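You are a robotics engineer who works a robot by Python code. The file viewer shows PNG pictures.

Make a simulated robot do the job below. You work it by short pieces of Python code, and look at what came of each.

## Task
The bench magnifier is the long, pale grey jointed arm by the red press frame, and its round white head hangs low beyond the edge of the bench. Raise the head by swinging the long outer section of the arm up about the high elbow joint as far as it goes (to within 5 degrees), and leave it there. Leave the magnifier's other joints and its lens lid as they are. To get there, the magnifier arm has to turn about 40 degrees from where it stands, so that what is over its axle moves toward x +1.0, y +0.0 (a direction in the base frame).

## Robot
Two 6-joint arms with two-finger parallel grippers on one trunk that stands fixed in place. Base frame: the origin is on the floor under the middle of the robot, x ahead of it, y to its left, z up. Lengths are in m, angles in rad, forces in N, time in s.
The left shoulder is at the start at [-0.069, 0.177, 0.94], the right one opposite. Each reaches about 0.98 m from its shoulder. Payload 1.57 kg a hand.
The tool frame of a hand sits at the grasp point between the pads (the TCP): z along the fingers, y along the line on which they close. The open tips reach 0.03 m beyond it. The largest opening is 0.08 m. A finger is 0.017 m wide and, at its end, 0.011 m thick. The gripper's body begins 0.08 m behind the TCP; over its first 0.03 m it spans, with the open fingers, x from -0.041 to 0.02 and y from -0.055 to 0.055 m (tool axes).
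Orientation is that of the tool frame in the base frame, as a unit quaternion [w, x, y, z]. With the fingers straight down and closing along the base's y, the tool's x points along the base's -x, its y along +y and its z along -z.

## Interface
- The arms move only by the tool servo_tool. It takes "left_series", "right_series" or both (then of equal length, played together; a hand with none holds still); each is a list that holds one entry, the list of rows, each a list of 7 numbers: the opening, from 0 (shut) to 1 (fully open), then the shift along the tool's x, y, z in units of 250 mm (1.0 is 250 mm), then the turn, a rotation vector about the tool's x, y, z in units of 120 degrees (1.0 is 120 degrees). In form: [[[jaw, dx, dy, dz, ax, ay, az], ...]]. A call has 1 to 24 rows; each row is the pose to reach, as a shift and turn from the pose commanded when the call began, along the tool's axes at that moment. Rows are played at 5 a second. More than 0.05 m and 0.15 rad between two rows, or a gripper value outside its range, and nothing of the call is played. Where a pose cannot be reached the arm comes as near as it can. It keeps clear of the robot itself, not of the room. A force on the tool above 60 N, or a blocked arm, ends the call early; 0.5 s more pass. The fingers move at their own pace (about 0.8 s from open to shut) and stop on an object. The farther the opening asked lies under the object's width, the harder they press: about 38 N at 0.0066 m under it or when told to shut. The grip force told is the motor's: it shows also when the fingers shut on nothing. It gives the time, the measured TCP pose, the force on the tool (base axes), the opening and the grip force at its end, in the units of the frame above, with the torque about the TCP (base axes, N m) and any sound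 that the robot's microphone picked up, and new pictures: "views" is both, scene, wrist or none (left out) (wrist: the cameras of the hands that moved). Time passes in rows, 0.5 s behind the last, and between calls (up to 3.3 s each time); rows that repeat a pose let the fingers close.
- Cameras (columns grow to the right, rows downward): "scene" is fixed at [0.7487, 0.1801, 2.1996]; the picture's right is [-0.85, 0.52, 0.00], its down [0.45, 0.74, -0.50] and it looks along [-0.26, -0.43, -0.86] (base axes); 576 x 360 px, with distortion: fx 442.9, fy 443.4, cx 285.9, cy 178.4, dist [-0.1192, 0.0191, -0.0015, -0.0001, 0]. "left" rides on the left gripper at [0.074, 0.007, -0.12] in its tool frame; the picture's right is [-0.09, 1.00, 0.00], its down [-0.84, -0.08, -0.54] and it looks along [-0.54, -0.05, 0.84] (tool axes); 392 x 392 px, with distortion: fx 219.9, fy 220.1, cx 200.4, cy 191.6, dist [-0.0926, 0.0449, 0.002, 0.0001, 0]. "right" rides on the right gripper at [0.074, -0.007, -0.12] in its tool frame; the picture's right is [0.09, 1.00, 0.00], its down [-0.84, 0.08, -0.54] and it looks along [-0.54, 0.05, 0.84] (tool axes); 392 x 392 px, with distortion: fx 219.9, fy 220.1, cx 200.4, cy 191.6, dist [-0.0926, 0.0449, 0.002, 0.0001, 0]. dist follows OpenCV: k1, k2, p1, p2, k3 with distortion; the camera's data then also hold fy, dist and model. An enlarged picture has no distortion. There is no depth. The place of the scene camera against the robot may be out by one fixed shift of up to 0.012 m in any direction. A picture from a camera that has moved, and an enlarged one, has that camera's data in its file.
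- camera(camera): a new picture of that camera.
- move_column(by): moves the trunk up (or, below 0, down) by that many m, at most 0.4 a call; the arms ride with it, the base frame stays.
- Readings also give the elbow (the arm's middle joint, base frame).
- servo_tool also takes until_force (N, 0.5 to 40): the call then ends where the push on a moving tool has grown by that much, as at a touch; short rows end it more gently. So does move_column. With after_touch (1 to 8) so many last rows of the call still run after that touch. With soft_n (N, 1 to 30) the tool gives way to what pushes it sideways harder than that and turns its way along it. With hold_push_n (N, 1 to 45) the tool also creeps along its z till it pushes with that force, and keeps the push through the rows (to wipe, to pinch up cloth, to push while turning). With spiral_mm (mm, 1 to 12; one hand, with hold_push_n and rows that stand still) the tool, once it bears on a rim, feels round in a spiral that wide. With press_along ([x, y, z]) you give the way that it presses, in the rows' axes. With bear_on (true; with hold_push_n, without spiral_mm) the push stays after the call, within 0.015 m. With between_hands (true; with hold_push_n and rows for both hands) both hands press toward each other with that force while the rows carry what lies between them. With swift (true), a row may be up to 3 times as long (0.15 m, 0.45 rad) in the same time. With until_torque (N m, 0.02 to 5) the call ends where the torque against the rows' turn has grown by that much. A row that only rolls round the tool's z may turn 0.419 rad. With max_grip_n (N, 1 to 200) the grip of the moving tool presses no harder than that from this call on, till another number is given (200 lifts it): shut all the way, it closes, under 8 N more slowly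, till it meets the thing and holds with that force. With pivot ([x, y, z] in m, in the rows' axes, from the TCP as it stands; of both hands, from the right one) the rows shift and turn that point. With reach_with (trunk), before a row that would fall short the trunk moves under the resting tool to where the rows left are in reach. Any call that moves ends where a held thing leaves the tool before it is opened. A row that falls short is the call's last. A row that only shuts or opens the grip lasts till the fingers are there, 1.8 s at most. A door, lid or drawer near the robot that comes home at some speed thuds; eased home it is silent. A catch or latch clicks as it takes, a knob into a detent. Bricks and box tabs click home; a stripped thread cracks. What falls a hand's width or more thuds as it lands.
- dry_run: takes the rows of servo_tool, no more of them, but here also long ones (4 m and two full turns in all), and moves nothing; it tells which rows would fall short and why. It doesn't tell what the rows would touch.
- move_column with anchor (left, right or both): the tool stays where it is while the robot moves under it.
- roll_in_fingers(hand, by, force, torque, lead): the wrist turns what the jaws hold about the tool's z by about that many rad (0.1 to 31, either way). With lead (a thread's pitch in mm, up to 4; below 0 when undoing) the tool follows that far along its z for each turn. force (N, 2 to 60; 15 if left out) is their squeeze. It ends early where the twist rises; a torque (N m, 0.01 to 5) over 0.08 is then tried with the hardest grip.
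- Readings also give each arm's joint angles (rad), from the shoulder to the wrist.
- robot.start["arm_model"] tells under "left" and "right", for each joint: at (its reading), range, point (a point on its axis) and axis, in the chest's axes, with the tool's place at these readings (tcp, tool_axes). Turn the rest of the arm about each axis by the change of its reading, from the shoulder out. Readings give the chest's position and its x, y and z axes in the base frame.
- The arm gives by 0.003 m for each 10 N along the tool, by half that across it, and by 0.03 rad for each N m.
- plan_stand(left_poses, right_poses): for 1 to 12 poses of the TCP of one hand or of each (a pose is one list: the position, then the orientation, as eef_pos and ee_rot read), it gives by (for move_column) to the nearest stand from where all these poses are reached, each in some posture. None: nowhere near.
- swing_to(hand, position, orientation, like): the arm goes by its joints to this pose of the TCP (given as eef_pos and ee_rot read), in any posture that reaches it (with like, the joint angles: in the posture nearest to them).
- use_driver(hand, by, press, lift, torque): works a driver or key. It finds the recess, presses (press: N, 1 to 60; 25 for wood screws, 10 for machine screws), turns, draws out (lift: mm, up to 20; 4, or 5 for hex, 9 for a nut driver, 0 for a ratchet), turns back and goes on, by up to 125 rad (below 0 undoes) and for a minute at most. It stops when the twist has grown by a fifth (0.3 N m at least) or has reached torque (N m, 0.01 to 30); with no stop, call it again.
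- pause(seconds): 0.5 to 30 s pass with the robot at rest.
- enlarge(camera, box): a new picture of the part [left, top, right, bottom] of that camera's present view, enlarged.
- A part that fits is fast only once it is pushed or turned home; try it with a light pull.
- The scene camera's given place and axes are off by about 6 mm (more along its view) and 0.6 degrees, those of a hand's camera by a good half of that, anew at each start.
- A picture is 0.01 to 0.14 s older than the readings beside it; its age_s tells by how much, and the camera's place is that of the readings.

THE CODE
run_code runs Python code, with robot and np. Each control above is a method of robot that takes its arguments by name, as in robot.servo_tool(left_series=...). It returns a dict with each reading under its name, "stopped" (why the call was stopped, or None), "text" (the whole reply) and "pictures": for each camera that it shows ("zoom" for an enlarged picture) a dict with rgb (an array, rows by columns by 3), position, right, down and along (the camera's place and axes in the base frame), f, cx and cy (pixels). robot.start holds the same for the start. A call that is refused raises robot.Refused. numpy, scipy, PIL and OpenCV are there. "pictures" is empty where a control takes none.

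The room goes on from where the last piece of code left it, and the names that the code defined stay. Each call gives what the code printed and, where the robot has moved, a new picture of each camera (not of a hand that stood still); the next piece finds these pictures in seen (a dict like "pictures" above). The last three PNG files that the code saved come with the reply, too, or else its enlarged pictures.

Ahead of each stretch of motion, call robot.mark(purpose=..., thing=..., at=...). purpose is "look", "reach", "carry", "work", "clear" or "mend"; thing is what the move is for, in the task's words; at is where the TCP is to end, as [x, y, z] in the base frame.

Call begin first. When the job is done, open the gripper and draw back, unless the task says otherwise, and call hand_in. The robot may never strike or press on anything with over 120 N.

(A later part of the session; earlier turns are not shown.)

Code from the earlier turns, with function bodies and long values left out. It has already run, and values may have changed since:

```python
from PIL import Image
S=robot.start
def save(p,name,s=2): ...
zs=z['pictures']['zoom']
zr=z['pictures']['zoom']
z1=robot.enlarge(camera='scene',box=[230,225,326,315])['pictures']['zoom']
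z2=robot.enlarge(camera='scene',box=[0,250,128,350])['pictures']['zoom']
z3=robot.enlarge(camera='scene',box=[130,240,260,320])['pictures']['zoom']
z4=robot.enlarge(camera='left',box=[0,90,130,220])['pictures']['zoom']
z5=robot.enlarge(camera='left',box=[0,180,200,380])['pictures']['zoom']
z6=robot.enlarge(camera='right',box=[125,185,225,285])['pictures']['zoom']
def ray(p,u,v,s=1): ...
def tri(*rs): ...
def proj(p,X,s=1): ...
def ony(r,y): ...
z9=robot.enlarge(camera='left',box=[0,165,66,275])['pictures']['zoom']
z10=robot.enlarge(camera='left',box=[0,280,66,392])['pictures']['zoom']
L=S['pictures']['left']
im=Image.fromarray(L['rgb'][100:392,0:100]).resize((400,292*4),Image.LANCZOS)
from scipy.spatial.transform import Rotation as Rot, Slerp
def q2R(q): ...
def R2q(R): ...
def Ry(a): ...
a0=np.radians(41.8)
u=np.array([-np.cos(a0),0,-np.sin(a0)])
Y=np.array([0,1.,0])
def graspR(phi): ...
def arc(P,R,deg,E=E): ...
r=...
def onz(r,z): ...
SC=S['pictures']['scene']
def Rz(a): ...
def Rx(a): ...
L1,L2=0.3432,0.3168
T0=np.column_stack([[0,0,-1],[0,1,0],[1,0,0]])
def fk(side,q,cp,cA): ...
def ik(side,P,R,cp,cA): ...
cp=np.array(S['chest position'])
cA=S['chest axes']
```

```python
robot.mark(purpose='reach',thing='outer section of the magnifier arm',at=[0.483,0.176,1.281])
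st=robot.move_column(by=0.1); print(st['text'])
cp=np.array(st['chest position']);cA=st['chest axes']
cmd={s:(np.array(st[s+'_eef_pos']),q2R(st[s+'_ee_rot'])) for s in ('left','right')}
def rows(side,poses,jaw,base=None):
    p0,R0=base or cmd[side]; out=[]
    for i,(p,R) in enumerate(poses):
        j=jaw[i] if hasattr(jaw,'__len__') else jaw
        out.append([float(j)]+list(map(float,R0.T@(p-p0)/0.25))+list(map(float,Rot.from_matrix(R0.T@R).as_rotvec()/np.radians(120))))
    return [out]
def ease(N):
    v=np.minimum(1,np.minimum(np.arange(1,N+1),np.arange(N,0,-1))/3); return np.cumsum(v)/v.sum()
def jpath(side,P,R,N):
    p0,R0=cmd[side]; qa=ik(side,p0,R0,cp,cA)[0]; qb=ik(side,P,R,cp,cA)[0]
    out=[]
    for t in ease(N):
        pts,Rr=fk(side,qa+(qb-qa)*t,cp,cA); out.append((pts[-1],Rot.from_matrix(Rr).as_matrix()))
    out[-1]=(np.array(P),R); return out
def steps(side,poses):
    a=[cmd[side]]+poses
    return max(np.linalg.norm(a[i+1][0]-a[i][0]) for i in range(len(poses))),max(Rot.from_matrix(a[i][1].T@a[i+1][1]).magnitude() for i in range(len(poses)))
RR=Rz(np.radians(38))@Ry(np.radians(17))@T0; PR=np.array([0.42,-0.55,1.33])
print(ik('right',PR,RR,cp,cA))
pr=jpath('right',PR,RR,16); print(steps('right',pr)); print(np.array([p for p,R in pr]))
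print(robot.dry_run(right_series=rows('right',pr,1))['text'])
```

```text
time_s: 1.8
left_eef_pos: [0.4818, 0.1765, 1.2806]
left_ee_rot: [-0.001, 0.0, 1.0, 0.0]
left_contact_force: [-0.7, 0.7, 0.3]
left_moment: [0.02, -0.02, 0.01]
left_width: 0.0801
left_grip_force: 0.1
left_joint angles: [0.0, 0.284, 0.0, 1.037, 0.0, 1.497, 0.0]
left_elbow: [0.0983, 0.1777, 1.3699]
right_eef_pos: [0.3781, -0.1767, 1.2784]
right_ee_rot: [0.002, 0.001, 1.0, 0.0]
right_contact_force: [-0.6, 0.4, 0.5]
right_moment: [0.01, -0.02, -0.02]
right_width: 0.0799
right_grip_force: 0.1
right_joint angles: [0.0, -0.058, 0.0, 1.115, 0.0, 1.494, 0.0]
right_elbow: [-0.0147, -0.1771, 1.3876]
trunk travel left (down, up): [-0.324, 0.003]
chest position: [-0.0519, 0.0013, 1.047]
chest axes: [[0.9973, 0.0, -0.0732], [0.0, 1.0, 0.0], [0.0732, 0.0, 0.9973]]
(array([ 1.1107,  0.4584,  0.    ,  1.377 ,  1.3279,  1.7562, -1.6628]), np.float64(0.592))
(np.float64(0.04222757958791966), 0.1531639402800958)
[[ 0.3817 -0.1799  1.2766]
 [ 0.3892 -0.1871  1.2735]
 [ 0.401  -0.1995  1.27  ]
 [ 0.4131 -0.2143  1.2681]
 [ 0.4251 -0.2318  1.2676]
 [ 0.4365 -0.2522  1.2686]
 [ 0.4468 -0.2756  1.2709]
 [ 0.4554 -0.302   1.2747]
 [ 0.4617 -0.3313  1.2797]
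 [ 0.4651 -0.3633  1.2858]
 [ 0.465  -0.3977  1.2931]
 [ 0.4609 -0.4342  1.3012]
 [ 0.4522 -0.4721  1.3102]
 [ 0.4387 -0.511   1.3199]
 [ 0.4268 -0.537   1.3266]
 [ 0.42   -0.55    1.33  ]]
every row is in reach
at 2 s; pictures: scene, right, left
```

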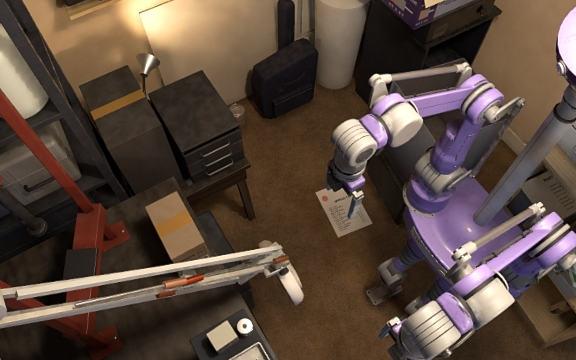

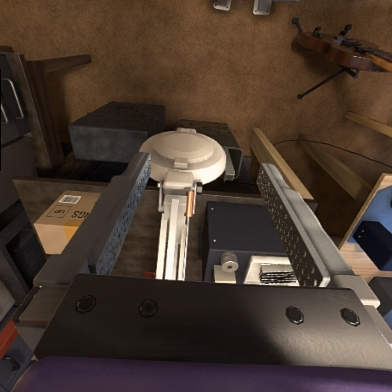

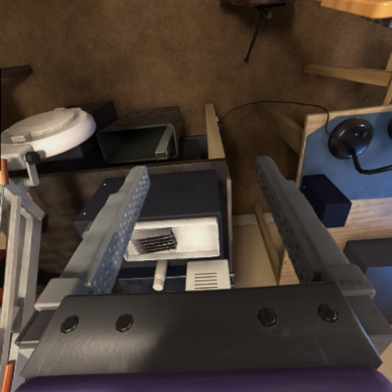

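```python
V1=dict(seen)
l1=robot.enlarge(camera='left',box=[0,140,110,270])['pictures']['zoom']; save(l1,'a.png',2)
l2=robot.enlarge(camera='left',box=[0,255,110,392])['pictures']['zoom']; save(l2,'b.png',2)
r1=robot.enlarge(camera='right',box=[130,165,250,285])['pictures']['zoom']; save(r1,'c.png',2)
```

```text
at 2 s; pictures: a.png, b.png, c.png
```

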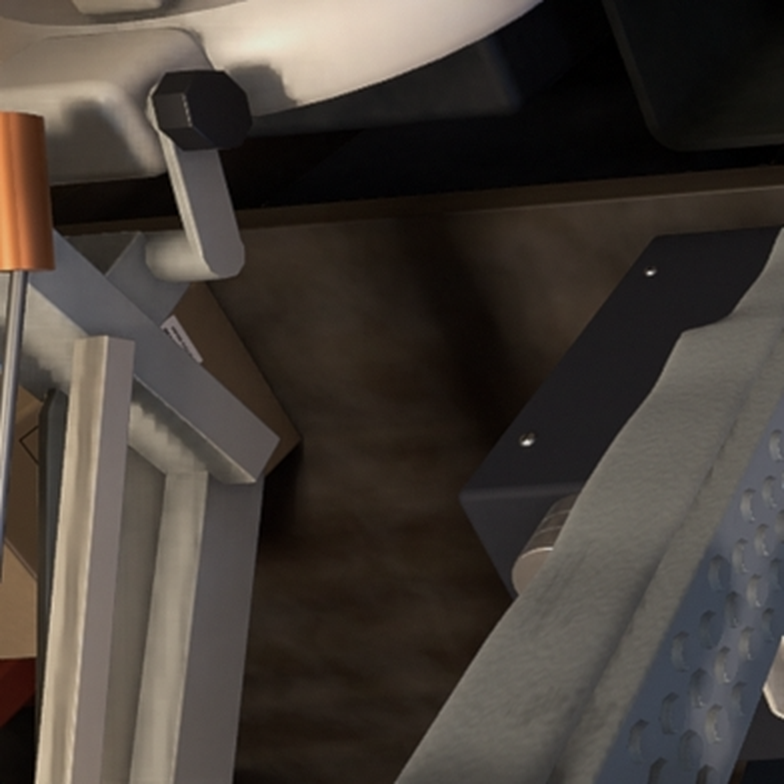

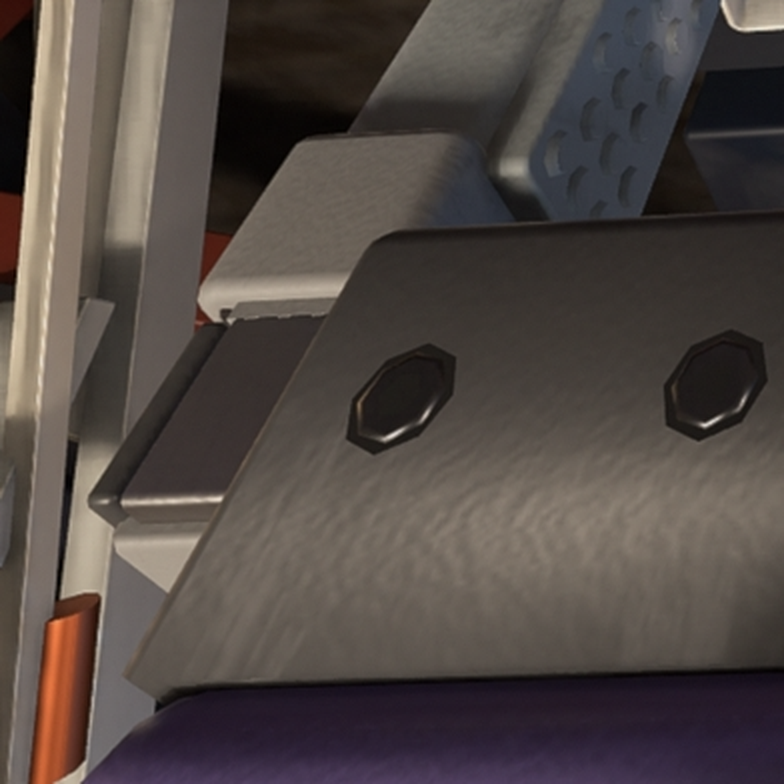

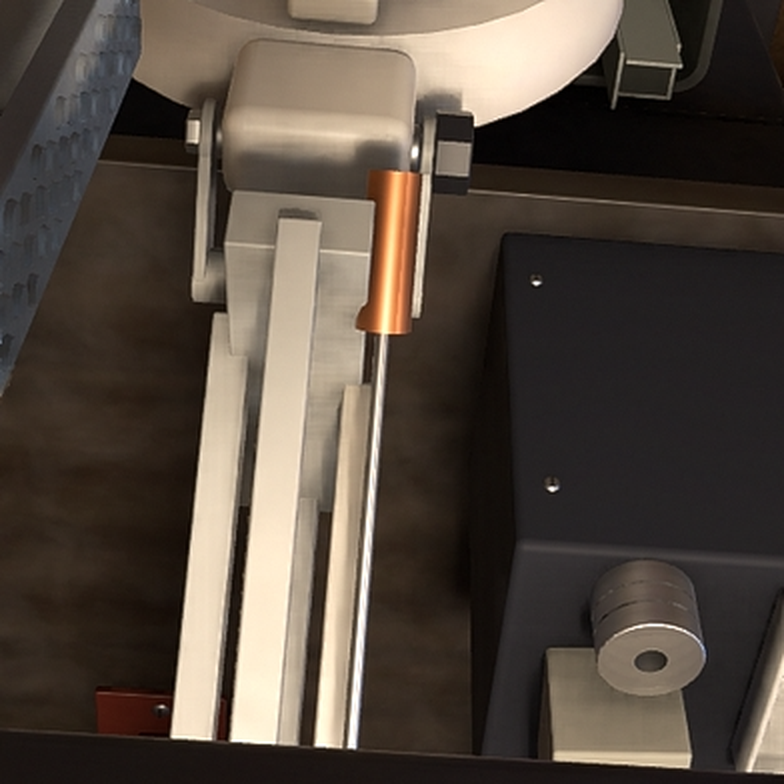

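```python
def go(side,poses,jaw,**kw):
    global st,cp,cA
    st=robot.servo_tool(**{side+'_series':rows(side,poses,jaw)},**kw)
    cp=np.array(st['chest position']);cA=st['chest axes']
    cmd[side]=poses[-1] if not st['stopped'] else (np.array(st[side+'_eef_pos']),q2R(st[side+'_ee_rot']))
    print({k:v for k,v in st.items() if k.startswith(side) or k in('stopped','time_s','chest position') or 'sound' in k})
    return st
pr=jpath('right',PR,RR,17); print(steps('right',pr))
robot.mark(purpose='clear',thing='right hand out of the sweep of the magnifier head',at=list(map(float,PR)))
go('right',pr,1);
```

```text
(np.float64(0.039626510142079484), 0.14355997933234346)
{'stopped': None, 'time_s': 5.7, 'right_eef_pos': [0.4233, -0.5495, 1.3309], 'right_ee_rot': [0.56, -0.262, 0.761, 0.196], 'right_contact_force': [0.1, 0.1, 0.4], 'right_moment': [-0.01, -0.03, -0.03], 'right_width': 0.0799, 'right_grip_force': 0.0, 'right_joint angles': [1.107, 0.459, 0.0, 1.37, 1.325, 1.758, -1.66], 'right_elbow': [0.0679, -0.3095, 1.3469], "right joints allow a turn about the tool's z of": [4.538, -1.222], 'chest position': [-0.0509, 0.0003, 1.0467]}
at 6 s; pictures: scene, right
```

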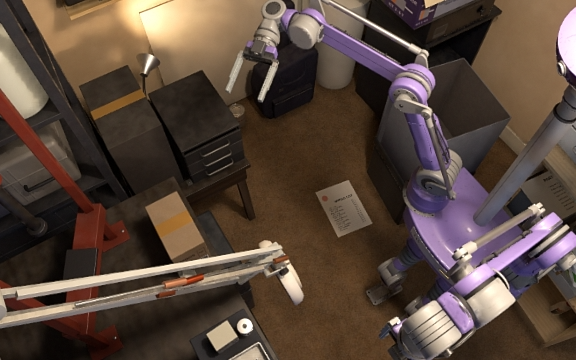

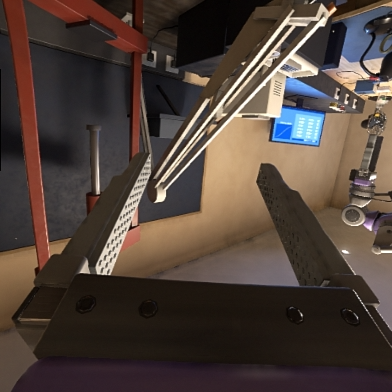

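```python
V2=dict(seen)
r2=robot.enlarge(camera='right',box=[130,0,340,210])['pictures']['zoom']; save(r2,'a.png',3)
r3=robot.enlarge(camera='right',box=[135,140,205,210])['pictures']['zoom']; save(r3,'b.png',2)
r4=robot.enlarge(camera='right',box=[245,0,345,100])['pictures']['zoom']; save(r4,'c.png',2)
```

```text
at 6 s; pictures: a.png, b.png, c.png
```

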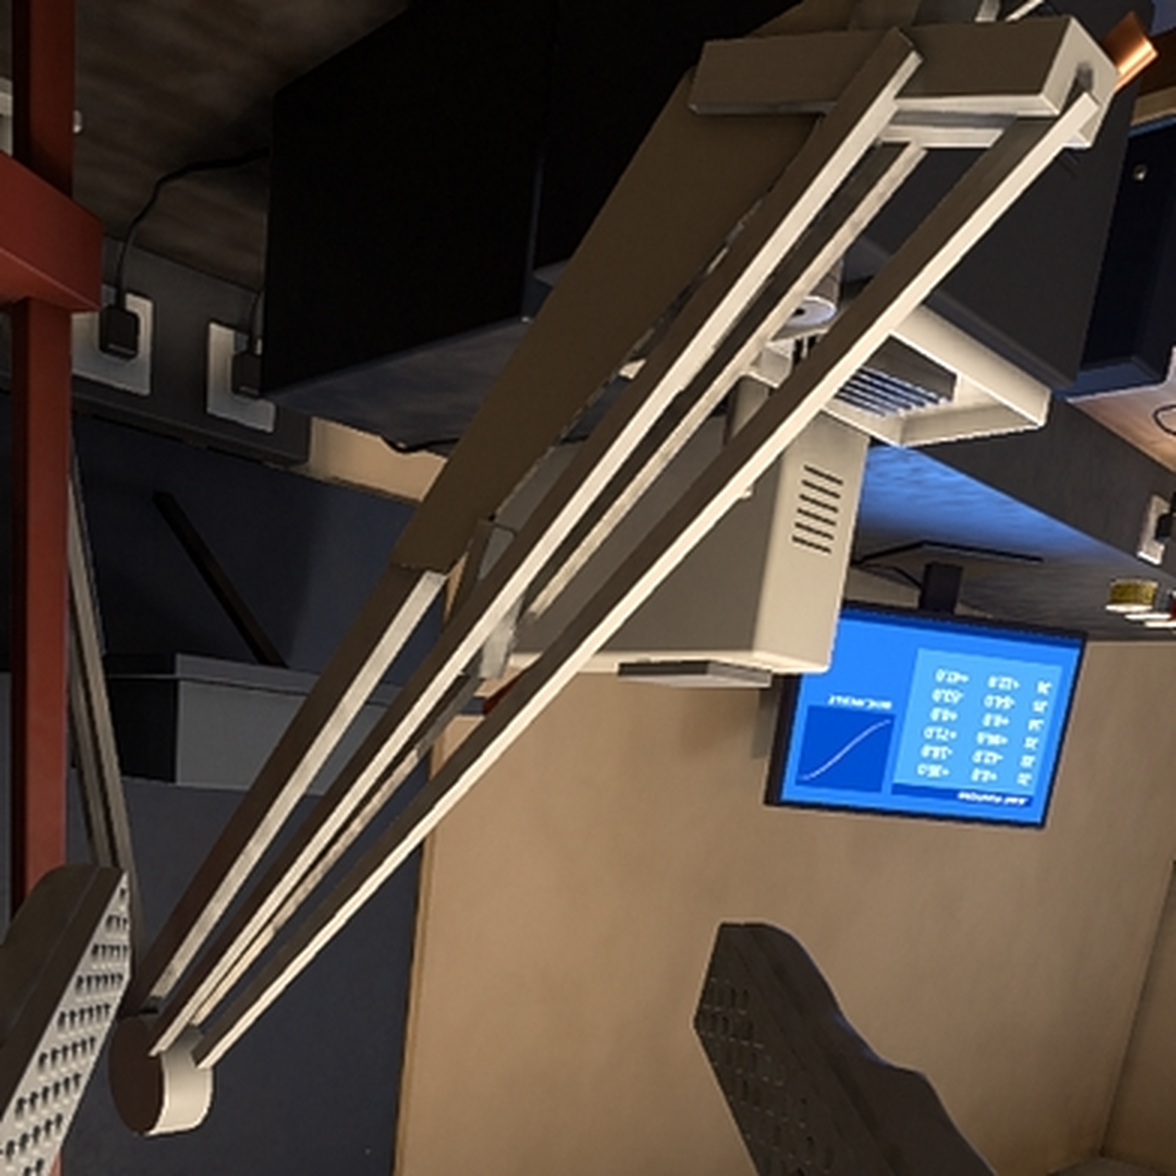

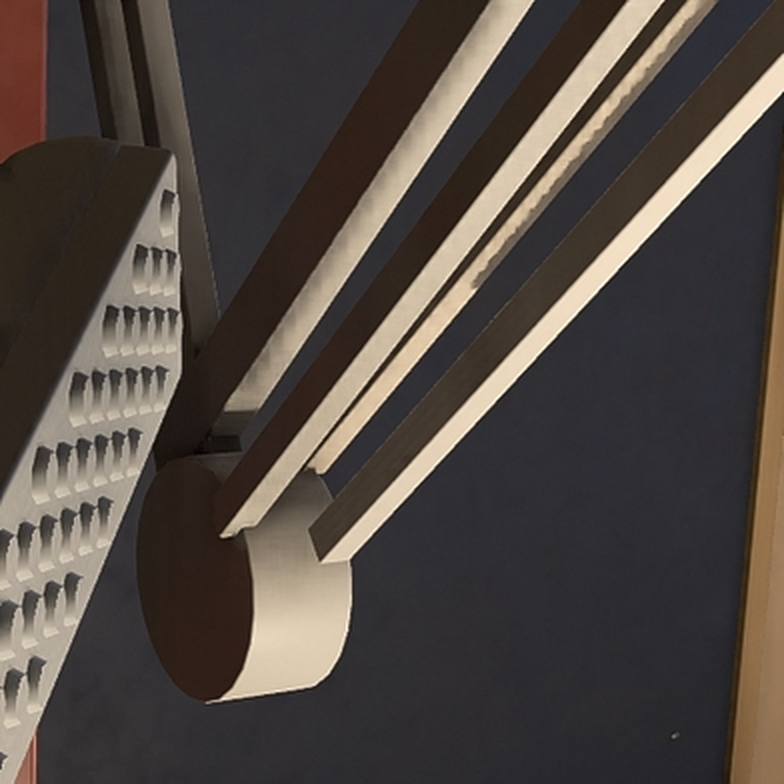

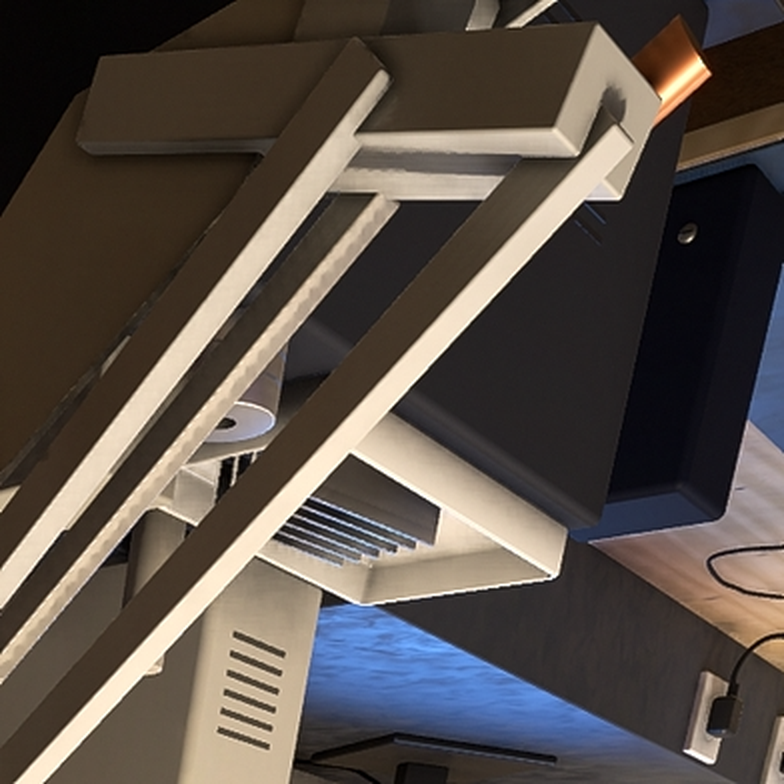

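```python
from scipy.optimize import least_squares
views={'z1':(z1,0),'z2':(z2,0),'z6':(z6,1),'r1':(r1,1),'r3':(r3,1),'r4':(r4,1),'z5':(z5,2),'l1':(l1,2)}
obs={'top-':{'z1':(597,156),'z6':(313,416),'r1':(278,219),'r4':(617,124)},
'top+':{'z1':(613,181),'z6':(378,418),'r1':(321,221),'r4':(633,143)},
'blk-':{'z1':(560,129),'z6':(234,455),'r1':(224,242),'r4':(555,128)},
'blk+':{'z1':(603,190),'r4':(617,198)},
'blk-low':{'z6':(246,363),'r1':(233,191),'r4':(596,24)},
'blk+low':{'z6':(462,376),'r1':(374,201),'r4':(661,99)},
'topE-':{'z2':(217,288),'r3':(323,562)},'topE+':{'z2':(226,327),'r3':(346,560)},'topE-low':{'z2':(204,319),'r3':(309,530)},
'side+out':{'z1':(471,343),'l1':(108,337),'r4':(398,204)},
'side+in':{'z1':(457,317),'l1':(76,339),'r1':(344,385),'z6':(416,621),'r4':(385,195)},
'side-out':{'r4':(378,69),'r1':(214,313),'z6':(225,517)},
'pl1':{'z1':(287,472),'z5':(52,258),'l1':(279,437)},'pl2':{'z1':(272,466),'z5':(30,294),'l1':(256,482)},
's1':{'z5':(364,99),'z6':(695,356),'l1':(650,272),'r1':(536,281)},'s2':{'z5':(253,250),'z6':(720,686),'l1':(528,440),'r1':(552,485)}}
def adj(p,c):
    C=np.column_stack([p['right'],p['down'],p['along']]); C2=C@Rot.from_rotvec(c[3:]).as_matrix()
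    q=dict(p); q['position']=p['position']+C@c[:3]; q['right'],q['down'],q['along']=C2.T; return q
def ba():
    names=list(obs); X0=np.array([tri(*[ray(views[k][0],*uv,2) for k,uv in obs[m].items()])[0] for m in names])
    def res(x):
        c=x[:18].reshape(3,6); X=x[18:].reshape(-1,3); r=[]
        vs={k:adj(p,c[i]) for k,(p,i) in views.items()}
        for m,P in zip(names,X):
            for k,uv in obs[m].items(): r+=list((proj(vs[k],P,2)-uv)/(2*vs[k]['f'])/0.0015)
        r+=list(c[0,:3]/0.007)+list(c[0,3:]/0.01)+list(c[1:,:3].ravel()/0.003)+list(c[1:,3:].ravel()/0.006)
        return np.array(r)
    s=least_squares(res,np.r_[np.zeros(18),X0.ravel()],loss='soft_l1')
    print('rms',np.sqrt(np.mean(s.fun**2)),np.abs(s.fun).max())
    return s.x[:18].reshape(3,6),dict(zip(names,s.x[18:].reshape(-1,3)))
cal,X=ba(); print(cal)
d=(X['top-']+X['top+']-X['topE-']-X['topE+']); d/=np.linalg.norm(d); print('dir',d,np.degrees(np.arctan2(-d[2],-d[0])),np.degrees(np.arctan2(-d[1],-d[0])))
a0=np.arctan2(-d[2],-d[0]); u=np.array([-np.cos(a0),0,-np.sin(a0)]); n=np.array([-np.sin(a0),0,np.cos(a0)])
for k,v in X.items(): print(k,v,round((v-X['top+'])@u,4),round((v-X['top+'])@n,4))
yc=(X['topE-'][1]+X['topE+'][1])/2
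for hw in (0.02,0.024,0.028):
    print(hw,'drum',ony(ray(adj(r3,cal[1]),195,578,2),yc-hw),ony(ray(adj(r3,cal[1]),207,702,2),yc-hw))
    pts=np.array([ony(ray(adj(z2,cal[0]),*uv,2),yc+hw) for uv in [(0,391),(50,392),(105,402),(135,432),(131,462),(105,495),(60,523),(5,553)]])[:,[0,2]]
    A=np.c_[2*pts,np.ones(len(pts))]; s=np.linalg.lstsq(A,(pts**2).sum(1),rcond=None)[0]; print('  scene circle',s[:2],np.sqrt(s[2]+s[:2]@s[:2]))
print('roll top',tri(ray(adj(r1,cal[1]),651,660,2),ray(adj(zs,cal[0]),893,561,2)))
```

```text
rms 0.6820906578259348 2.0353788024780335
[[-0.0013 -0.0089 -0.0115 -0.0005  0.0018  0.0183]
 [ 0.0051  0.0002  0.0005 -0.0005 -0.0106 -0.0073]
 [-0.0018 -0.0005 -0.0038 -0.0081  0.0078  0.003 ]]
dir [-0.7428  0.0115 -0.6694] 42.02742757167329 -0.8905349344235569
top- [ 0.5283 -0.212   1.0842] -0.0001 0.0009
top+ [ 0.5288 -0.2005  1.0834] 0.0 0.0
blk- [ 0.5353 -0.2258  1.0878] -0.0078 -0.0011
blk+ [ 0.5325 -0.1959  1.0919] -0.0084 0.0039
blk-low [ 0.5303 -0.2265  1.07  ] 0.0079 -0.0109
blk+low [ 0.531  -0.1865  1.0689] 0.008 -0.0122
topE- [ 1.0254 -0.2191  1.5318] -0.6691 0.0007
topE+ [ 1.0261 -0.2088  1.532 ] -0.6697 0.0003
topE-low [ 1.0342 -0.2193  1.5221] -0.6691 -0.0124
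side+out [ 0.5978 -0.1826  1.071 ] -0.043 -0.0554
side+in [ 0.597  -0.1918  1.0724] -0.0433 -0.0538
side-out [ 0.5787 -0.2327  1.0651] -0.0249 -0.047
pl1 [ 0.6714 -0.1887  1.0306] -0.0706 -0.1347
pl2 [ 0.6766 -0.1884  1.0485] -0.0864 -0.1249
s1 [ 0.6995 -0.1136  0.8768] 0.0115 -0.2677
s2 [ 0.6959 -0.1124  1.0101] -0.075 -0.1663
0.02 drum [ 1.0897 -0.234   1.5535] [ 1.0776 -0.234   1.5975]
  scene circle [1.0871 1.5535] 0.04266294343500194
0.024 drum [ 1.082  -0.238   1.5509] [ 1.07   -0.238   1.5946]
  scene circle [1.0835 1.5606] 0.04220395778730689
0.028 drum [ 1.0743 -0.242   1.5484] [ 1.0625 -0.242   1.5916]
  scene circle [1.0799 1.5678] 0.041744972139498945
roll top (array([ 0.7186, -0.0773,  1.0711]), [0.0016178295084574147, 0.0016178295084574483])
at 6 s; pictures: none, as the robot has not moved
```

```python
E=np.array([1.086,-0.214,1.555]); O=X['top+']
def un(P): return np.array([(P-O)@u,(P-O)@n,P[1]])
def onp(r,y0):
    o,d=r; N=np.array([0.0155,1,0]); return o+d*((np.array([0.53,y0,0])-o)@N)/(d@N)
for nm,p,i,uv,y in [('rod',z1,0,(547,286),-.179),('rod',z1,0,(250,335),-.179),('rod',z1,0,(0,398),-.179),('rod',z3,0,(665,315),-.179),('rod',l1,2,(18,272),-.179),('rod',l1,2,(3,480),-.179),
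 ('side top',l1,2,(108,337),-.1815),('side top',l1,2,(74,780),-.1815),('side bot',l1,2,(135,341),-.1815),('side bot',l1,2,(103,780),-.1815),
 ('low top',l1,2,(207,474),-.197),('low top',l1,2,(175,780),-.197),('low bot',l1,2,(262,485),-.197),('low bot',l1,2,(236,780),-.197),('low top far',l1,2,(166,474),-.215)]:
    print(nm,un(onp(ray(adj(p,cal[i]),*uv,2),y)))
print('low corner',un(tri(ray(adj(l1,cal[2]),207,474,2),ray(adj(r1,cal[1]),318,499,2))[0]))
def graspR(phi):
    phi=np.radians(phi); z=-Y*np.cos(phi)-u*np.sin(phi); x=u*np.cos(phi)-Y*np.sin(phi)
    return np.column_stack([x,np.cross(z,x),z])
G=O-0.125*u-0.034*n; G[1]=-0.195; RG=graspR(20); print(G)
for d in (0,15,30,40,45): 
    p,R=arc(G,RG,d,E); print(d,p,ik('left',p,R,cp,cA),robot.plan_stand(left_poses=[list(map(float,list(p)+R2q(R)))]).get('by'))
PRE=G-0.11*RG[:,2]
pl=jpath('left',PRE,RG,22); print(steps('left',pl)); print(np.array([p for p,R in pl]))
RR=Rz(np.radians(29))@Ry(np.radians(22))@T0; PR=np.array([0.30,-0.69,1.27]); qq=ik('right',PR,RR,cp,cA); print(qq,fk('right',qq[0],cp,cA)[0])
pr=jpath('right',PR,RR,22)
print(robot.dry_run(left_series=rows('left',pl,1),right_series=rows('right',pr,1))['text'])
```

```text
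rod [-0.0326 -0.0231 -0.1796]
rod [-0.1801 -0.0114 -0.1812]
rod [-0.2749 -0.0164 -0.1823]
rod [-0.2751 -0.0203 -0.1824]
rod [-0.0281 -0.0226 -0.1795]
rod [-0.0884 -0.0232 -0.1802]
side top [-0.0427 -0.0554 -0.1825]
side top [-0.1767 -0.0546 -0.1841]
side bot [-0.0427 -0.065  -0.1826]
side bot [-0.1787 -0.0643 -0.1842]
low top [-0.0831 -0.114  -0.1991]
low top [-0.1868 -0.1082 -0.2003]
low bot [-0.0866 -0.1393 -0.1994]
low bot [-0.1922 -0.1343 -0.2006]
low top far [-0.0817 -0.117  -0.2171]
low corner [-0.083  -0.1136 -0.1987]
[ 0.6444 -0.195   1.1418]
0 [ 0.6444 -0.195   1.1418] (array([-0.2668,  0.7998,  0.    ,  2.0548,  1.8554,  1.0748, -0.9146]), np.float64(0.534)) 0.0
15 [ 0.5525 -0.195   1.2702] (array([-0.3245,  0.344 ,  0.    ,  1.8746,  1.7897,  0.956 , -0.6459]), np.float64(0.476)) 0.0
30 [ 0.497 -0.195  1.418] (array([-0.3774,  0.1029,  0.    ,  1.4181,  1.6972,  0.8612, -0.35  ]), np.float64(0.523)) 0.0
40 [ 0.4821 -0.195   1.5223] (array([-0.3991,  0.1634,  0.    ,  1.0163,  1.6214,  0.8251, -0.137 ]), np.float64(0.601)) 0.0
45 [ 0.4816 -0.195   1.5751] (array([-0.4036,  0.3432,  0.    ,  0.7045,  1.5809,  0.8182, -0.0275]), np.float64(0.649)) 0.0
(np.float64(0.03328389956171615), 0.10109959639414792)
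[[ 0.4879  0.1689  1.2742]
 [ 0.4998  0.1537  1.2618]
 [ 0.5166  0.1309  1.2442]
 [ 0.5321  0.1084  1.2279]
 [ 0.5465  0.0863  1.213 ]
 [ 0.5596  0.0648  1.1994]
 [ 0.5715  0.0441  1.1872]
 [ 0.5822  0.0243  1.1762]
 [ 0.5916  0.0057  1.1665]
 [ 0.5998 -0.0117  1.1579]
 [ 0.6067 -0.0277  1.1505]
 [ 0.6125 -0.0421  1.1441]
 [ 0.6171 -0.0549  1.1387]
 [ 0.6206 -0.066   1.1341]
 [ 0.623  -0.0753  1.1302]
 [ 0.6243 -0.0828  1.127 ]
 [ 0.6246 -0.0884  1.1244]
 [ 0.6239 -0.092   1.1221]
 [ 0.6223 -0.0938  1.1201]
 [ 0.6198 -0.0937  1.1183]
 [ 0.6177 -0.0926  1.1172]
 [ 0.6165 -0.0916  1.1166]]
(array([ 1.378 ,  0.6616,  0.    ,  1.4228,  1.2377,  1.8557, -1.7053]), np.float64(0.613)) [array([-0.021 , -0.1763,  1.0445]), array([ 0.0393, -0.3832,  1.3116]), array([ 0.1026, -0.6908,  1.3538]), array([ 0.1217, -0.7889,  1.3524]), array([ 0.3001, -0.69  ,  1.27  ])]
every row is in reach
at 6 s; pictures: scene
```

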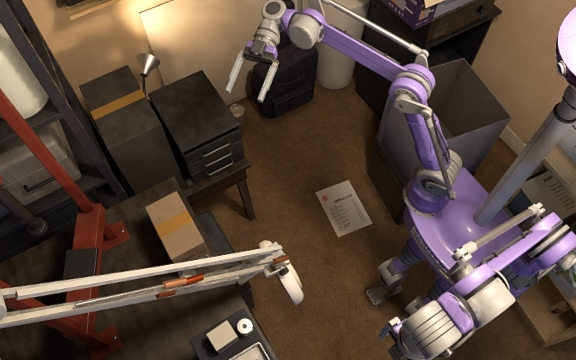

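```python
G=O-0.125*u-0.0325*n; G[1]=-0.187; PRE=G-0.095*RG[:,2]
pl=jpath('left',PRE,RG,17); pr=jpath('right',PR,RR,17); print(steps('left',pl),PRE)
robot.mark(purpose='reach',thing='outer section of the magnifier arm',at=list(map(float,G)))
st=robot.servo_tool(left_series=rows('left',pl,1),right_series=rows('right',pr,1)); print(st['text'])
cmd['left']=pl[-1]; cmd['right']=pr[-1]; cp=np.array(st['chest position']);cA=st['chest axes']
```

```text
(np.float64(0.04347999380073601), 0.13482739440057082) [ 0.6193 -0.0977  1.1212]
time_s: 9.6
left_eef_pos: [0.6204, -0.0976, 1.1223]
left_ee_rot: [-0.366, -0.135, -0.605, 0.695]
left_contact_force: [0.9, -0.5, 0.1]
left_moment: [0.02, 0.0, 0.0]
left_width: 0.0801
left_grip_force: 0.1
left_joint angles: [-0.115, 0.733, 0.0, 2.196, 1.84, 1.222, -0.874]
left_elbow: [0.2265, 0.1485, 1.2811]
right_eef_pos: [0.3038, -0.6885, 1.2731]
right_ee_rot: [0.543, -0.208, 0.802, 0.14]
right_contact_force: [0.4, 0.2, -0.4]
right_moment: [0.01, -0.01, -0.03]
right_width: 0.0799
right_grip_force: 0.1
right_joint angles: [1.374, 0.661, 0.0, 1.419, 1.239, 1.85, -1.703]
right_elbow: [0.0399, -0.3812, 1.3102]
left joints allow a turn about the tool's z of: [2.094, -3.84]
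right joints allow a turn about the tool's z of: [4.712, -1.222]
trunk travel left (down, up): [-0.324, 0.003]
chest position: [-0.0508, 0.0002, 1.0467]
chest axes: [[0.9973, 0.0, -0.0738], [0.0, 1.0, 0.0], [0.0738, 0.0, 0.9973]]
at 10 s; pictures: scene, right, left
```

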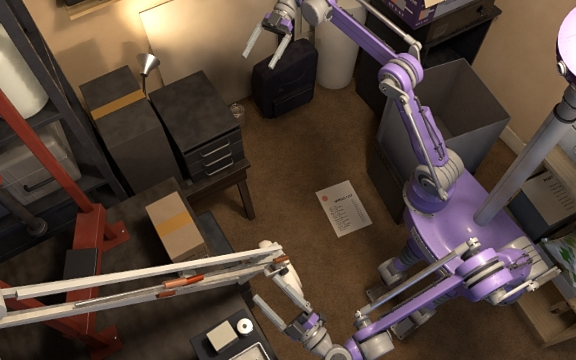

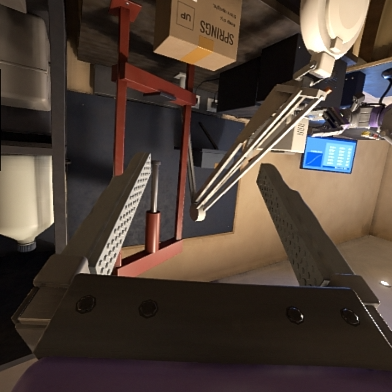

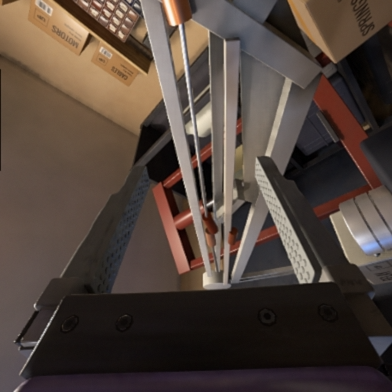

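```python
from PIL import ImageDraw
V3=dict(seen)
l3=robot.enlarge(camera='left',box=[70,0,370,300])['pictures']['zoom']
r5=robot.enlarge(camera='right',box=[150,10,370,230])['pictures']['zoom']; save(r5,'b.png',3)
r6=robot.enlarge(camera='right',box=[165,160,235,230])['pictures']['zoom']; save(r6,'c.png',2)
def Pw(a,b,y): 
    p=O+a*u+b*n; p[1]=y-0.0155*(p[0]-0.53); return p
im=Image.fromarray(l3['rgb']).resize((1176,1176),Image.LANCZOS); dr=ImageDraw.Draw(im); c=adj(l3,cal[2])
for b,y,col in [(0,-.2005,'red'),(-.0135,-.2005,'red'),(-.055,-.1815,'lime'),(-.065,-.1815,'lime')]:
    for a in (-0.043,-0.08,-0.125,-0.17,-0.25):
        x,yv=proj(c,Pw(a,b,y),3); dr.ellipse([x-3,yv-3,x+3,yv+3],fill=col)
x,yv=proj(c,E+[0,.021,0],3); dr.ellipse([x-3,yv-3,x+3,yv+3],fill='blue')
im.save('a.png')
```

```text
at 10 s; pictures: b.png, c.png, a.png
```

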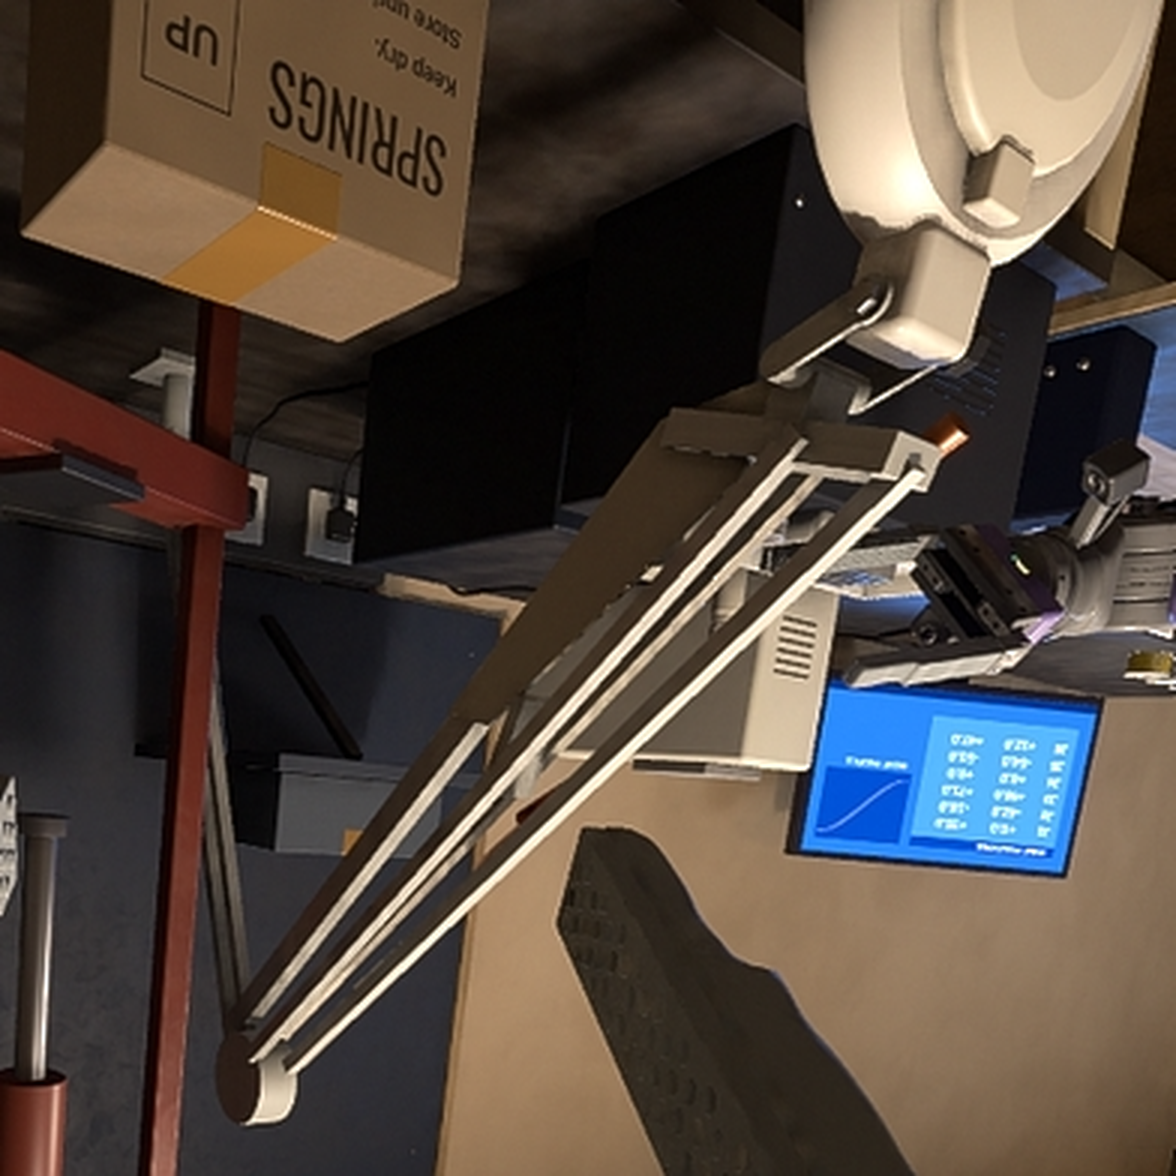

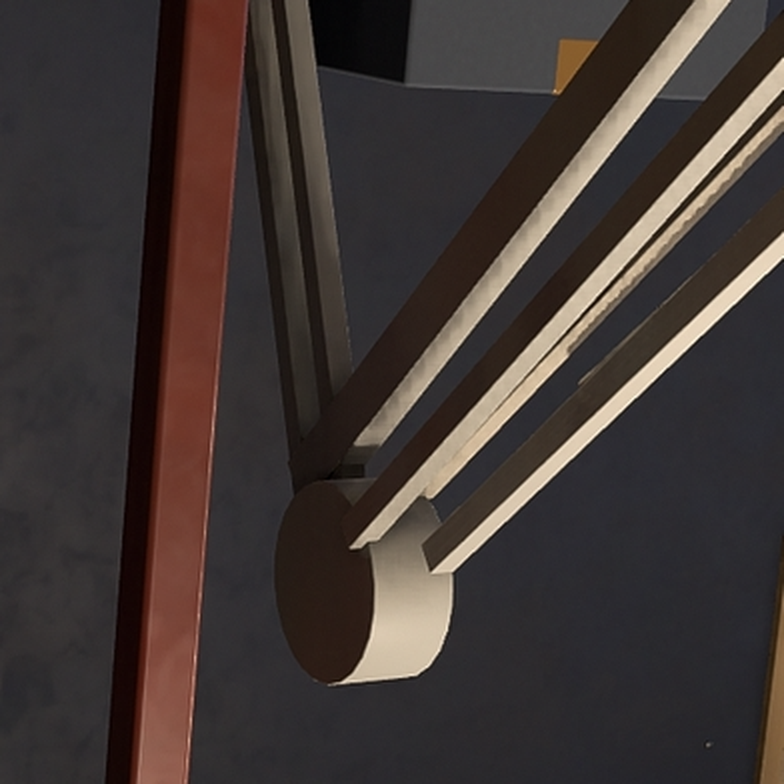

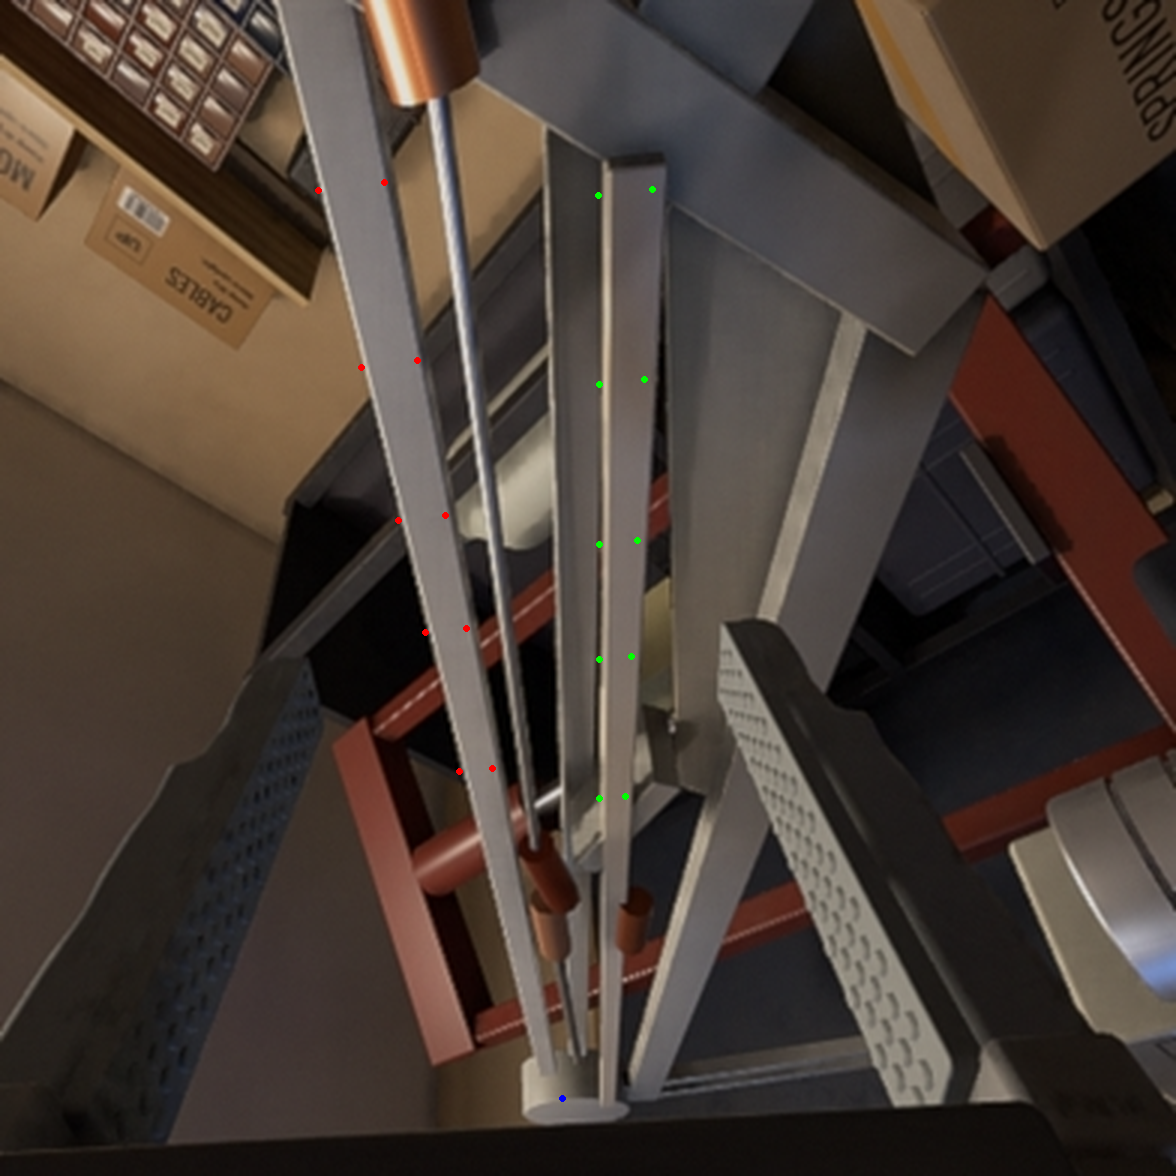

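```python
G=O-0.125*u-0.034*n; G[1]=-0.184
p0=cmd['left'][0]
robot.mark(purpose='reach',thing='outer section of the magnifier arm',at=list(map(float,G)))
go('left',[(p0+(G-p0)*t,RG) for t in (0.12,0.32,0.54,0.72,0.86,0.95,1.0)],1);
```

```text
{'stopped': None, 'time_s': 11.3, 'left_eef_pos': [0.6472, -0.1838, 1.1431], 'left_ee_rot': [-0.365, -0.137, -0.605, 0.694], 'left_contact_force': [0.9, -0.5, 0.3], 'left_moment': [0.0, 0.0, 0.03], 'left_width': 0.0801, 'left_grip_force': 0.1, 'left_joint angles': [-0.248, 0.798, 0.0, 2.053, 1.855, 1.094, -0.913], 'left_elbow': [0.231, 0.115, 1.2643], "left joints allow a turn about the tool's z of": [2.094, -3.84], 'chest position': [-0.0508, 0.0001, 1.0467]}
at 11 s; pictures: scene, left
```

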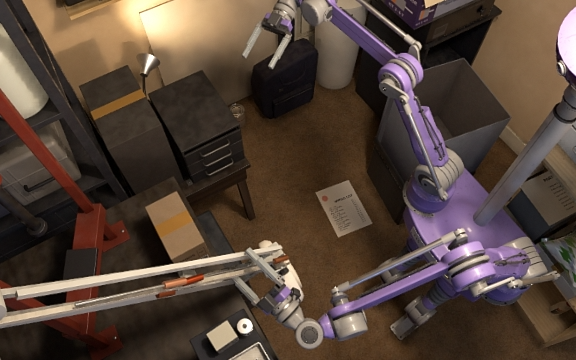

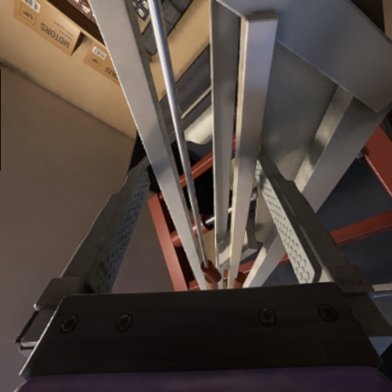

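```python
go('left',[(G,RG)],0,max_grip_n=20)
ap=[arc(G,RG,d,E) for d in np.arange(2,47,2)]
print(robot.dry_run(left_series=rows('left',ap,0))['text'])
g0=robot.enlarge(camera='right',box=[250,70,350,170])['pictures']['zoom']; save(g0,'a.png',2)
r7=robot.enlarge(camera='right',box=[165,160,235,230])['pictures']['zoom']; save(r7,'b.png',2)
```

```text
{'stopped': None, 'time_s': 12.7, 'left_eef_pos': [0.6472, -0.1838, 1.1431], 'left_ee_rot': [-0.365, -0.137, -0.605, 0.694], 'left_contact_force': [0.2, -0.1, -0.7], 'left_mean force': [0.0, -0.19, 0.11], 'left_moment': [0.01, 0.02, 0.0], 'left_width': 0.0654, 'left_grip_force': 18.3, 'left_joint angles': [-0.25, 0.798, 0.0, 2.053, 1.855, 1.094, -0.913], 'left_elbow': [0.231, 0.115, 1.2643], "left joints allow a turn about the tool's z of": [2.094, -3.84], 'chest position': [-0.0507, 0.0002, 1.0467]}
every row is in reach
at 13 s; pictures: scene, left, a.png, b.png
```

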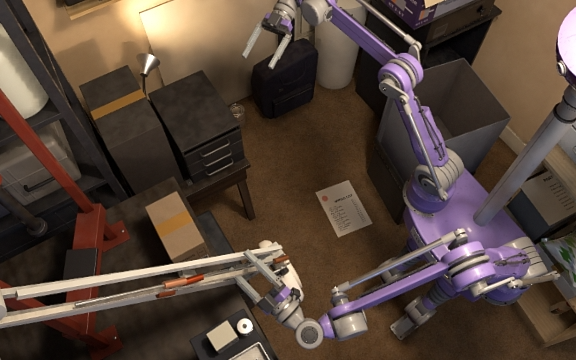

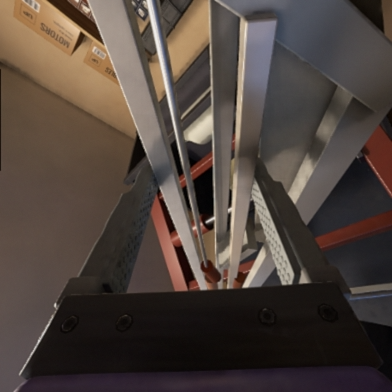

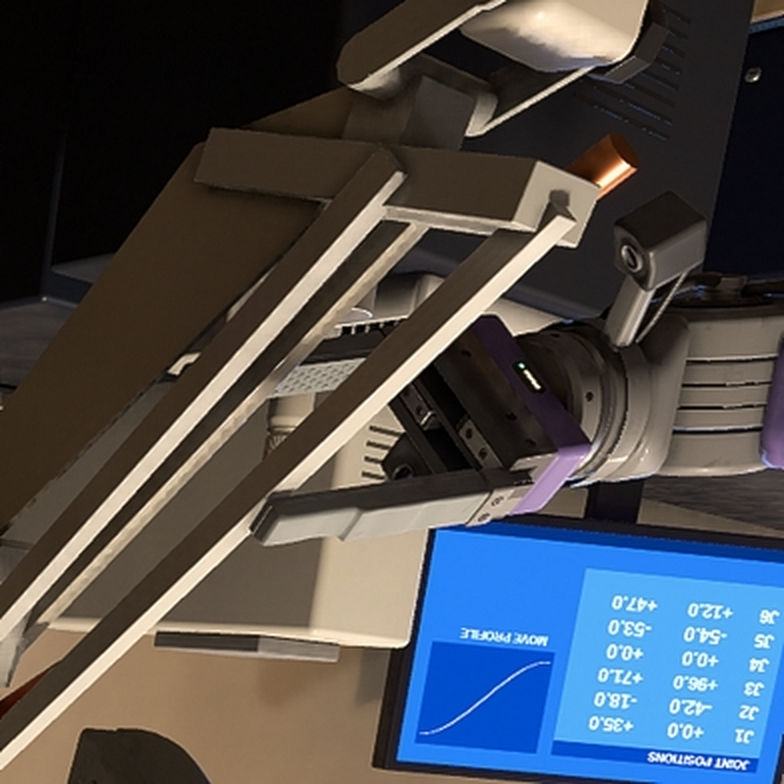

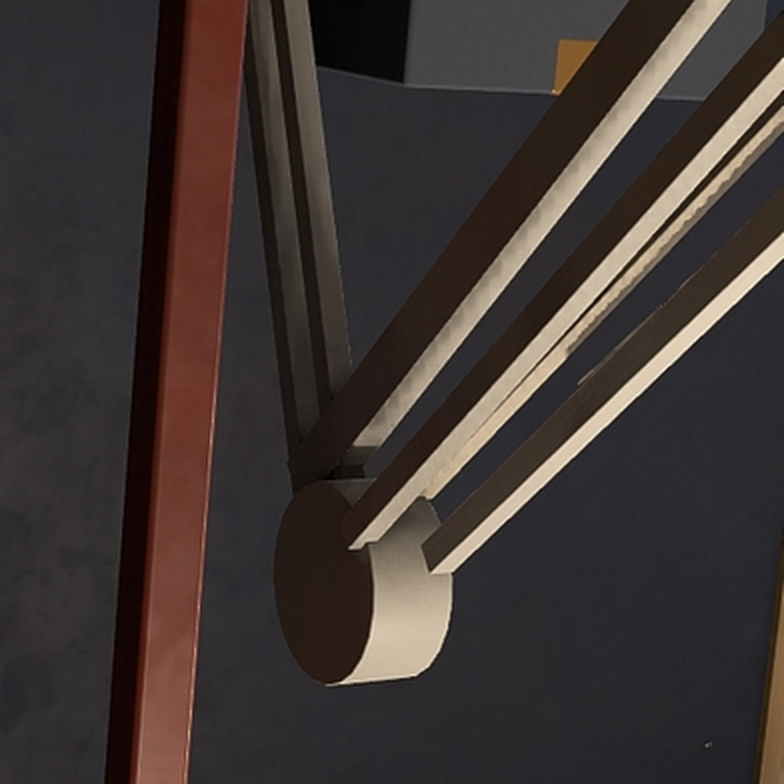

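```python
def report(deg):
    Q=Ry(np.radians(deg)); F=np.array(st['left_contact_force']); p,R=cmd['left']; e=np.array(st['left_eef_pos'])-p
    print('F radial/tang/y',F@Q@u,F@Q@n,F[1],'err',e@Q@u,e@Q@n,e[1])
    z=robot.enlarge(camera='right',box=[165,160,235,230])['pictures']['zoom']; save(z,'b.png',2)
    w=robot.enlarge(camera='right',box=[165,10,392,237])['pictures']['zoom']; save(w,'a.png',2); return z,w
robot.mark(purpose='work',thing='outer section of the magnifier arm',at=list(map(float,arc(G,RG,40,E)[0])))
go('left',[arc(G,RG,d,E) for d in (0.3,0.9,1.8,3,4.3,5.6,6.9,8.2,9.3,10)],0)
k10=report(10)
```

```text
{'stopped': None, 'time_s': 15.3, 'left_eef_pos': [0.5847, -0.1836, 1.226], 'left_ee_rot': [-0.31, -0.074, -0.636, 0.703], 'left_contact_force': [4.1, -0.1, -1.7], 'left_moment': [-0.02, -0.02, 0.1], 'left_width': 0.0652, 'left_grip_force': 18.1, 'left_joint angles': [-0.283, 0.476, 0.0, 1.97, 1.812, 1.014, -0.733], 'left_elbow': [0.1518, 0.1332, 1.3387], "left joints allow a turn about the tool's z of": [2.269, -3.665], 'chest position': [-0.0499, -0.0006, 1.0475]}
F radial/tang/y -2.5744039550673223 -3.615583531898237 -0.1 err -0.005162106125171506 -0.0017868254117449126 0.0003999999999999837
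at 15 s; pictures: scene, left, b.png, a.png
```

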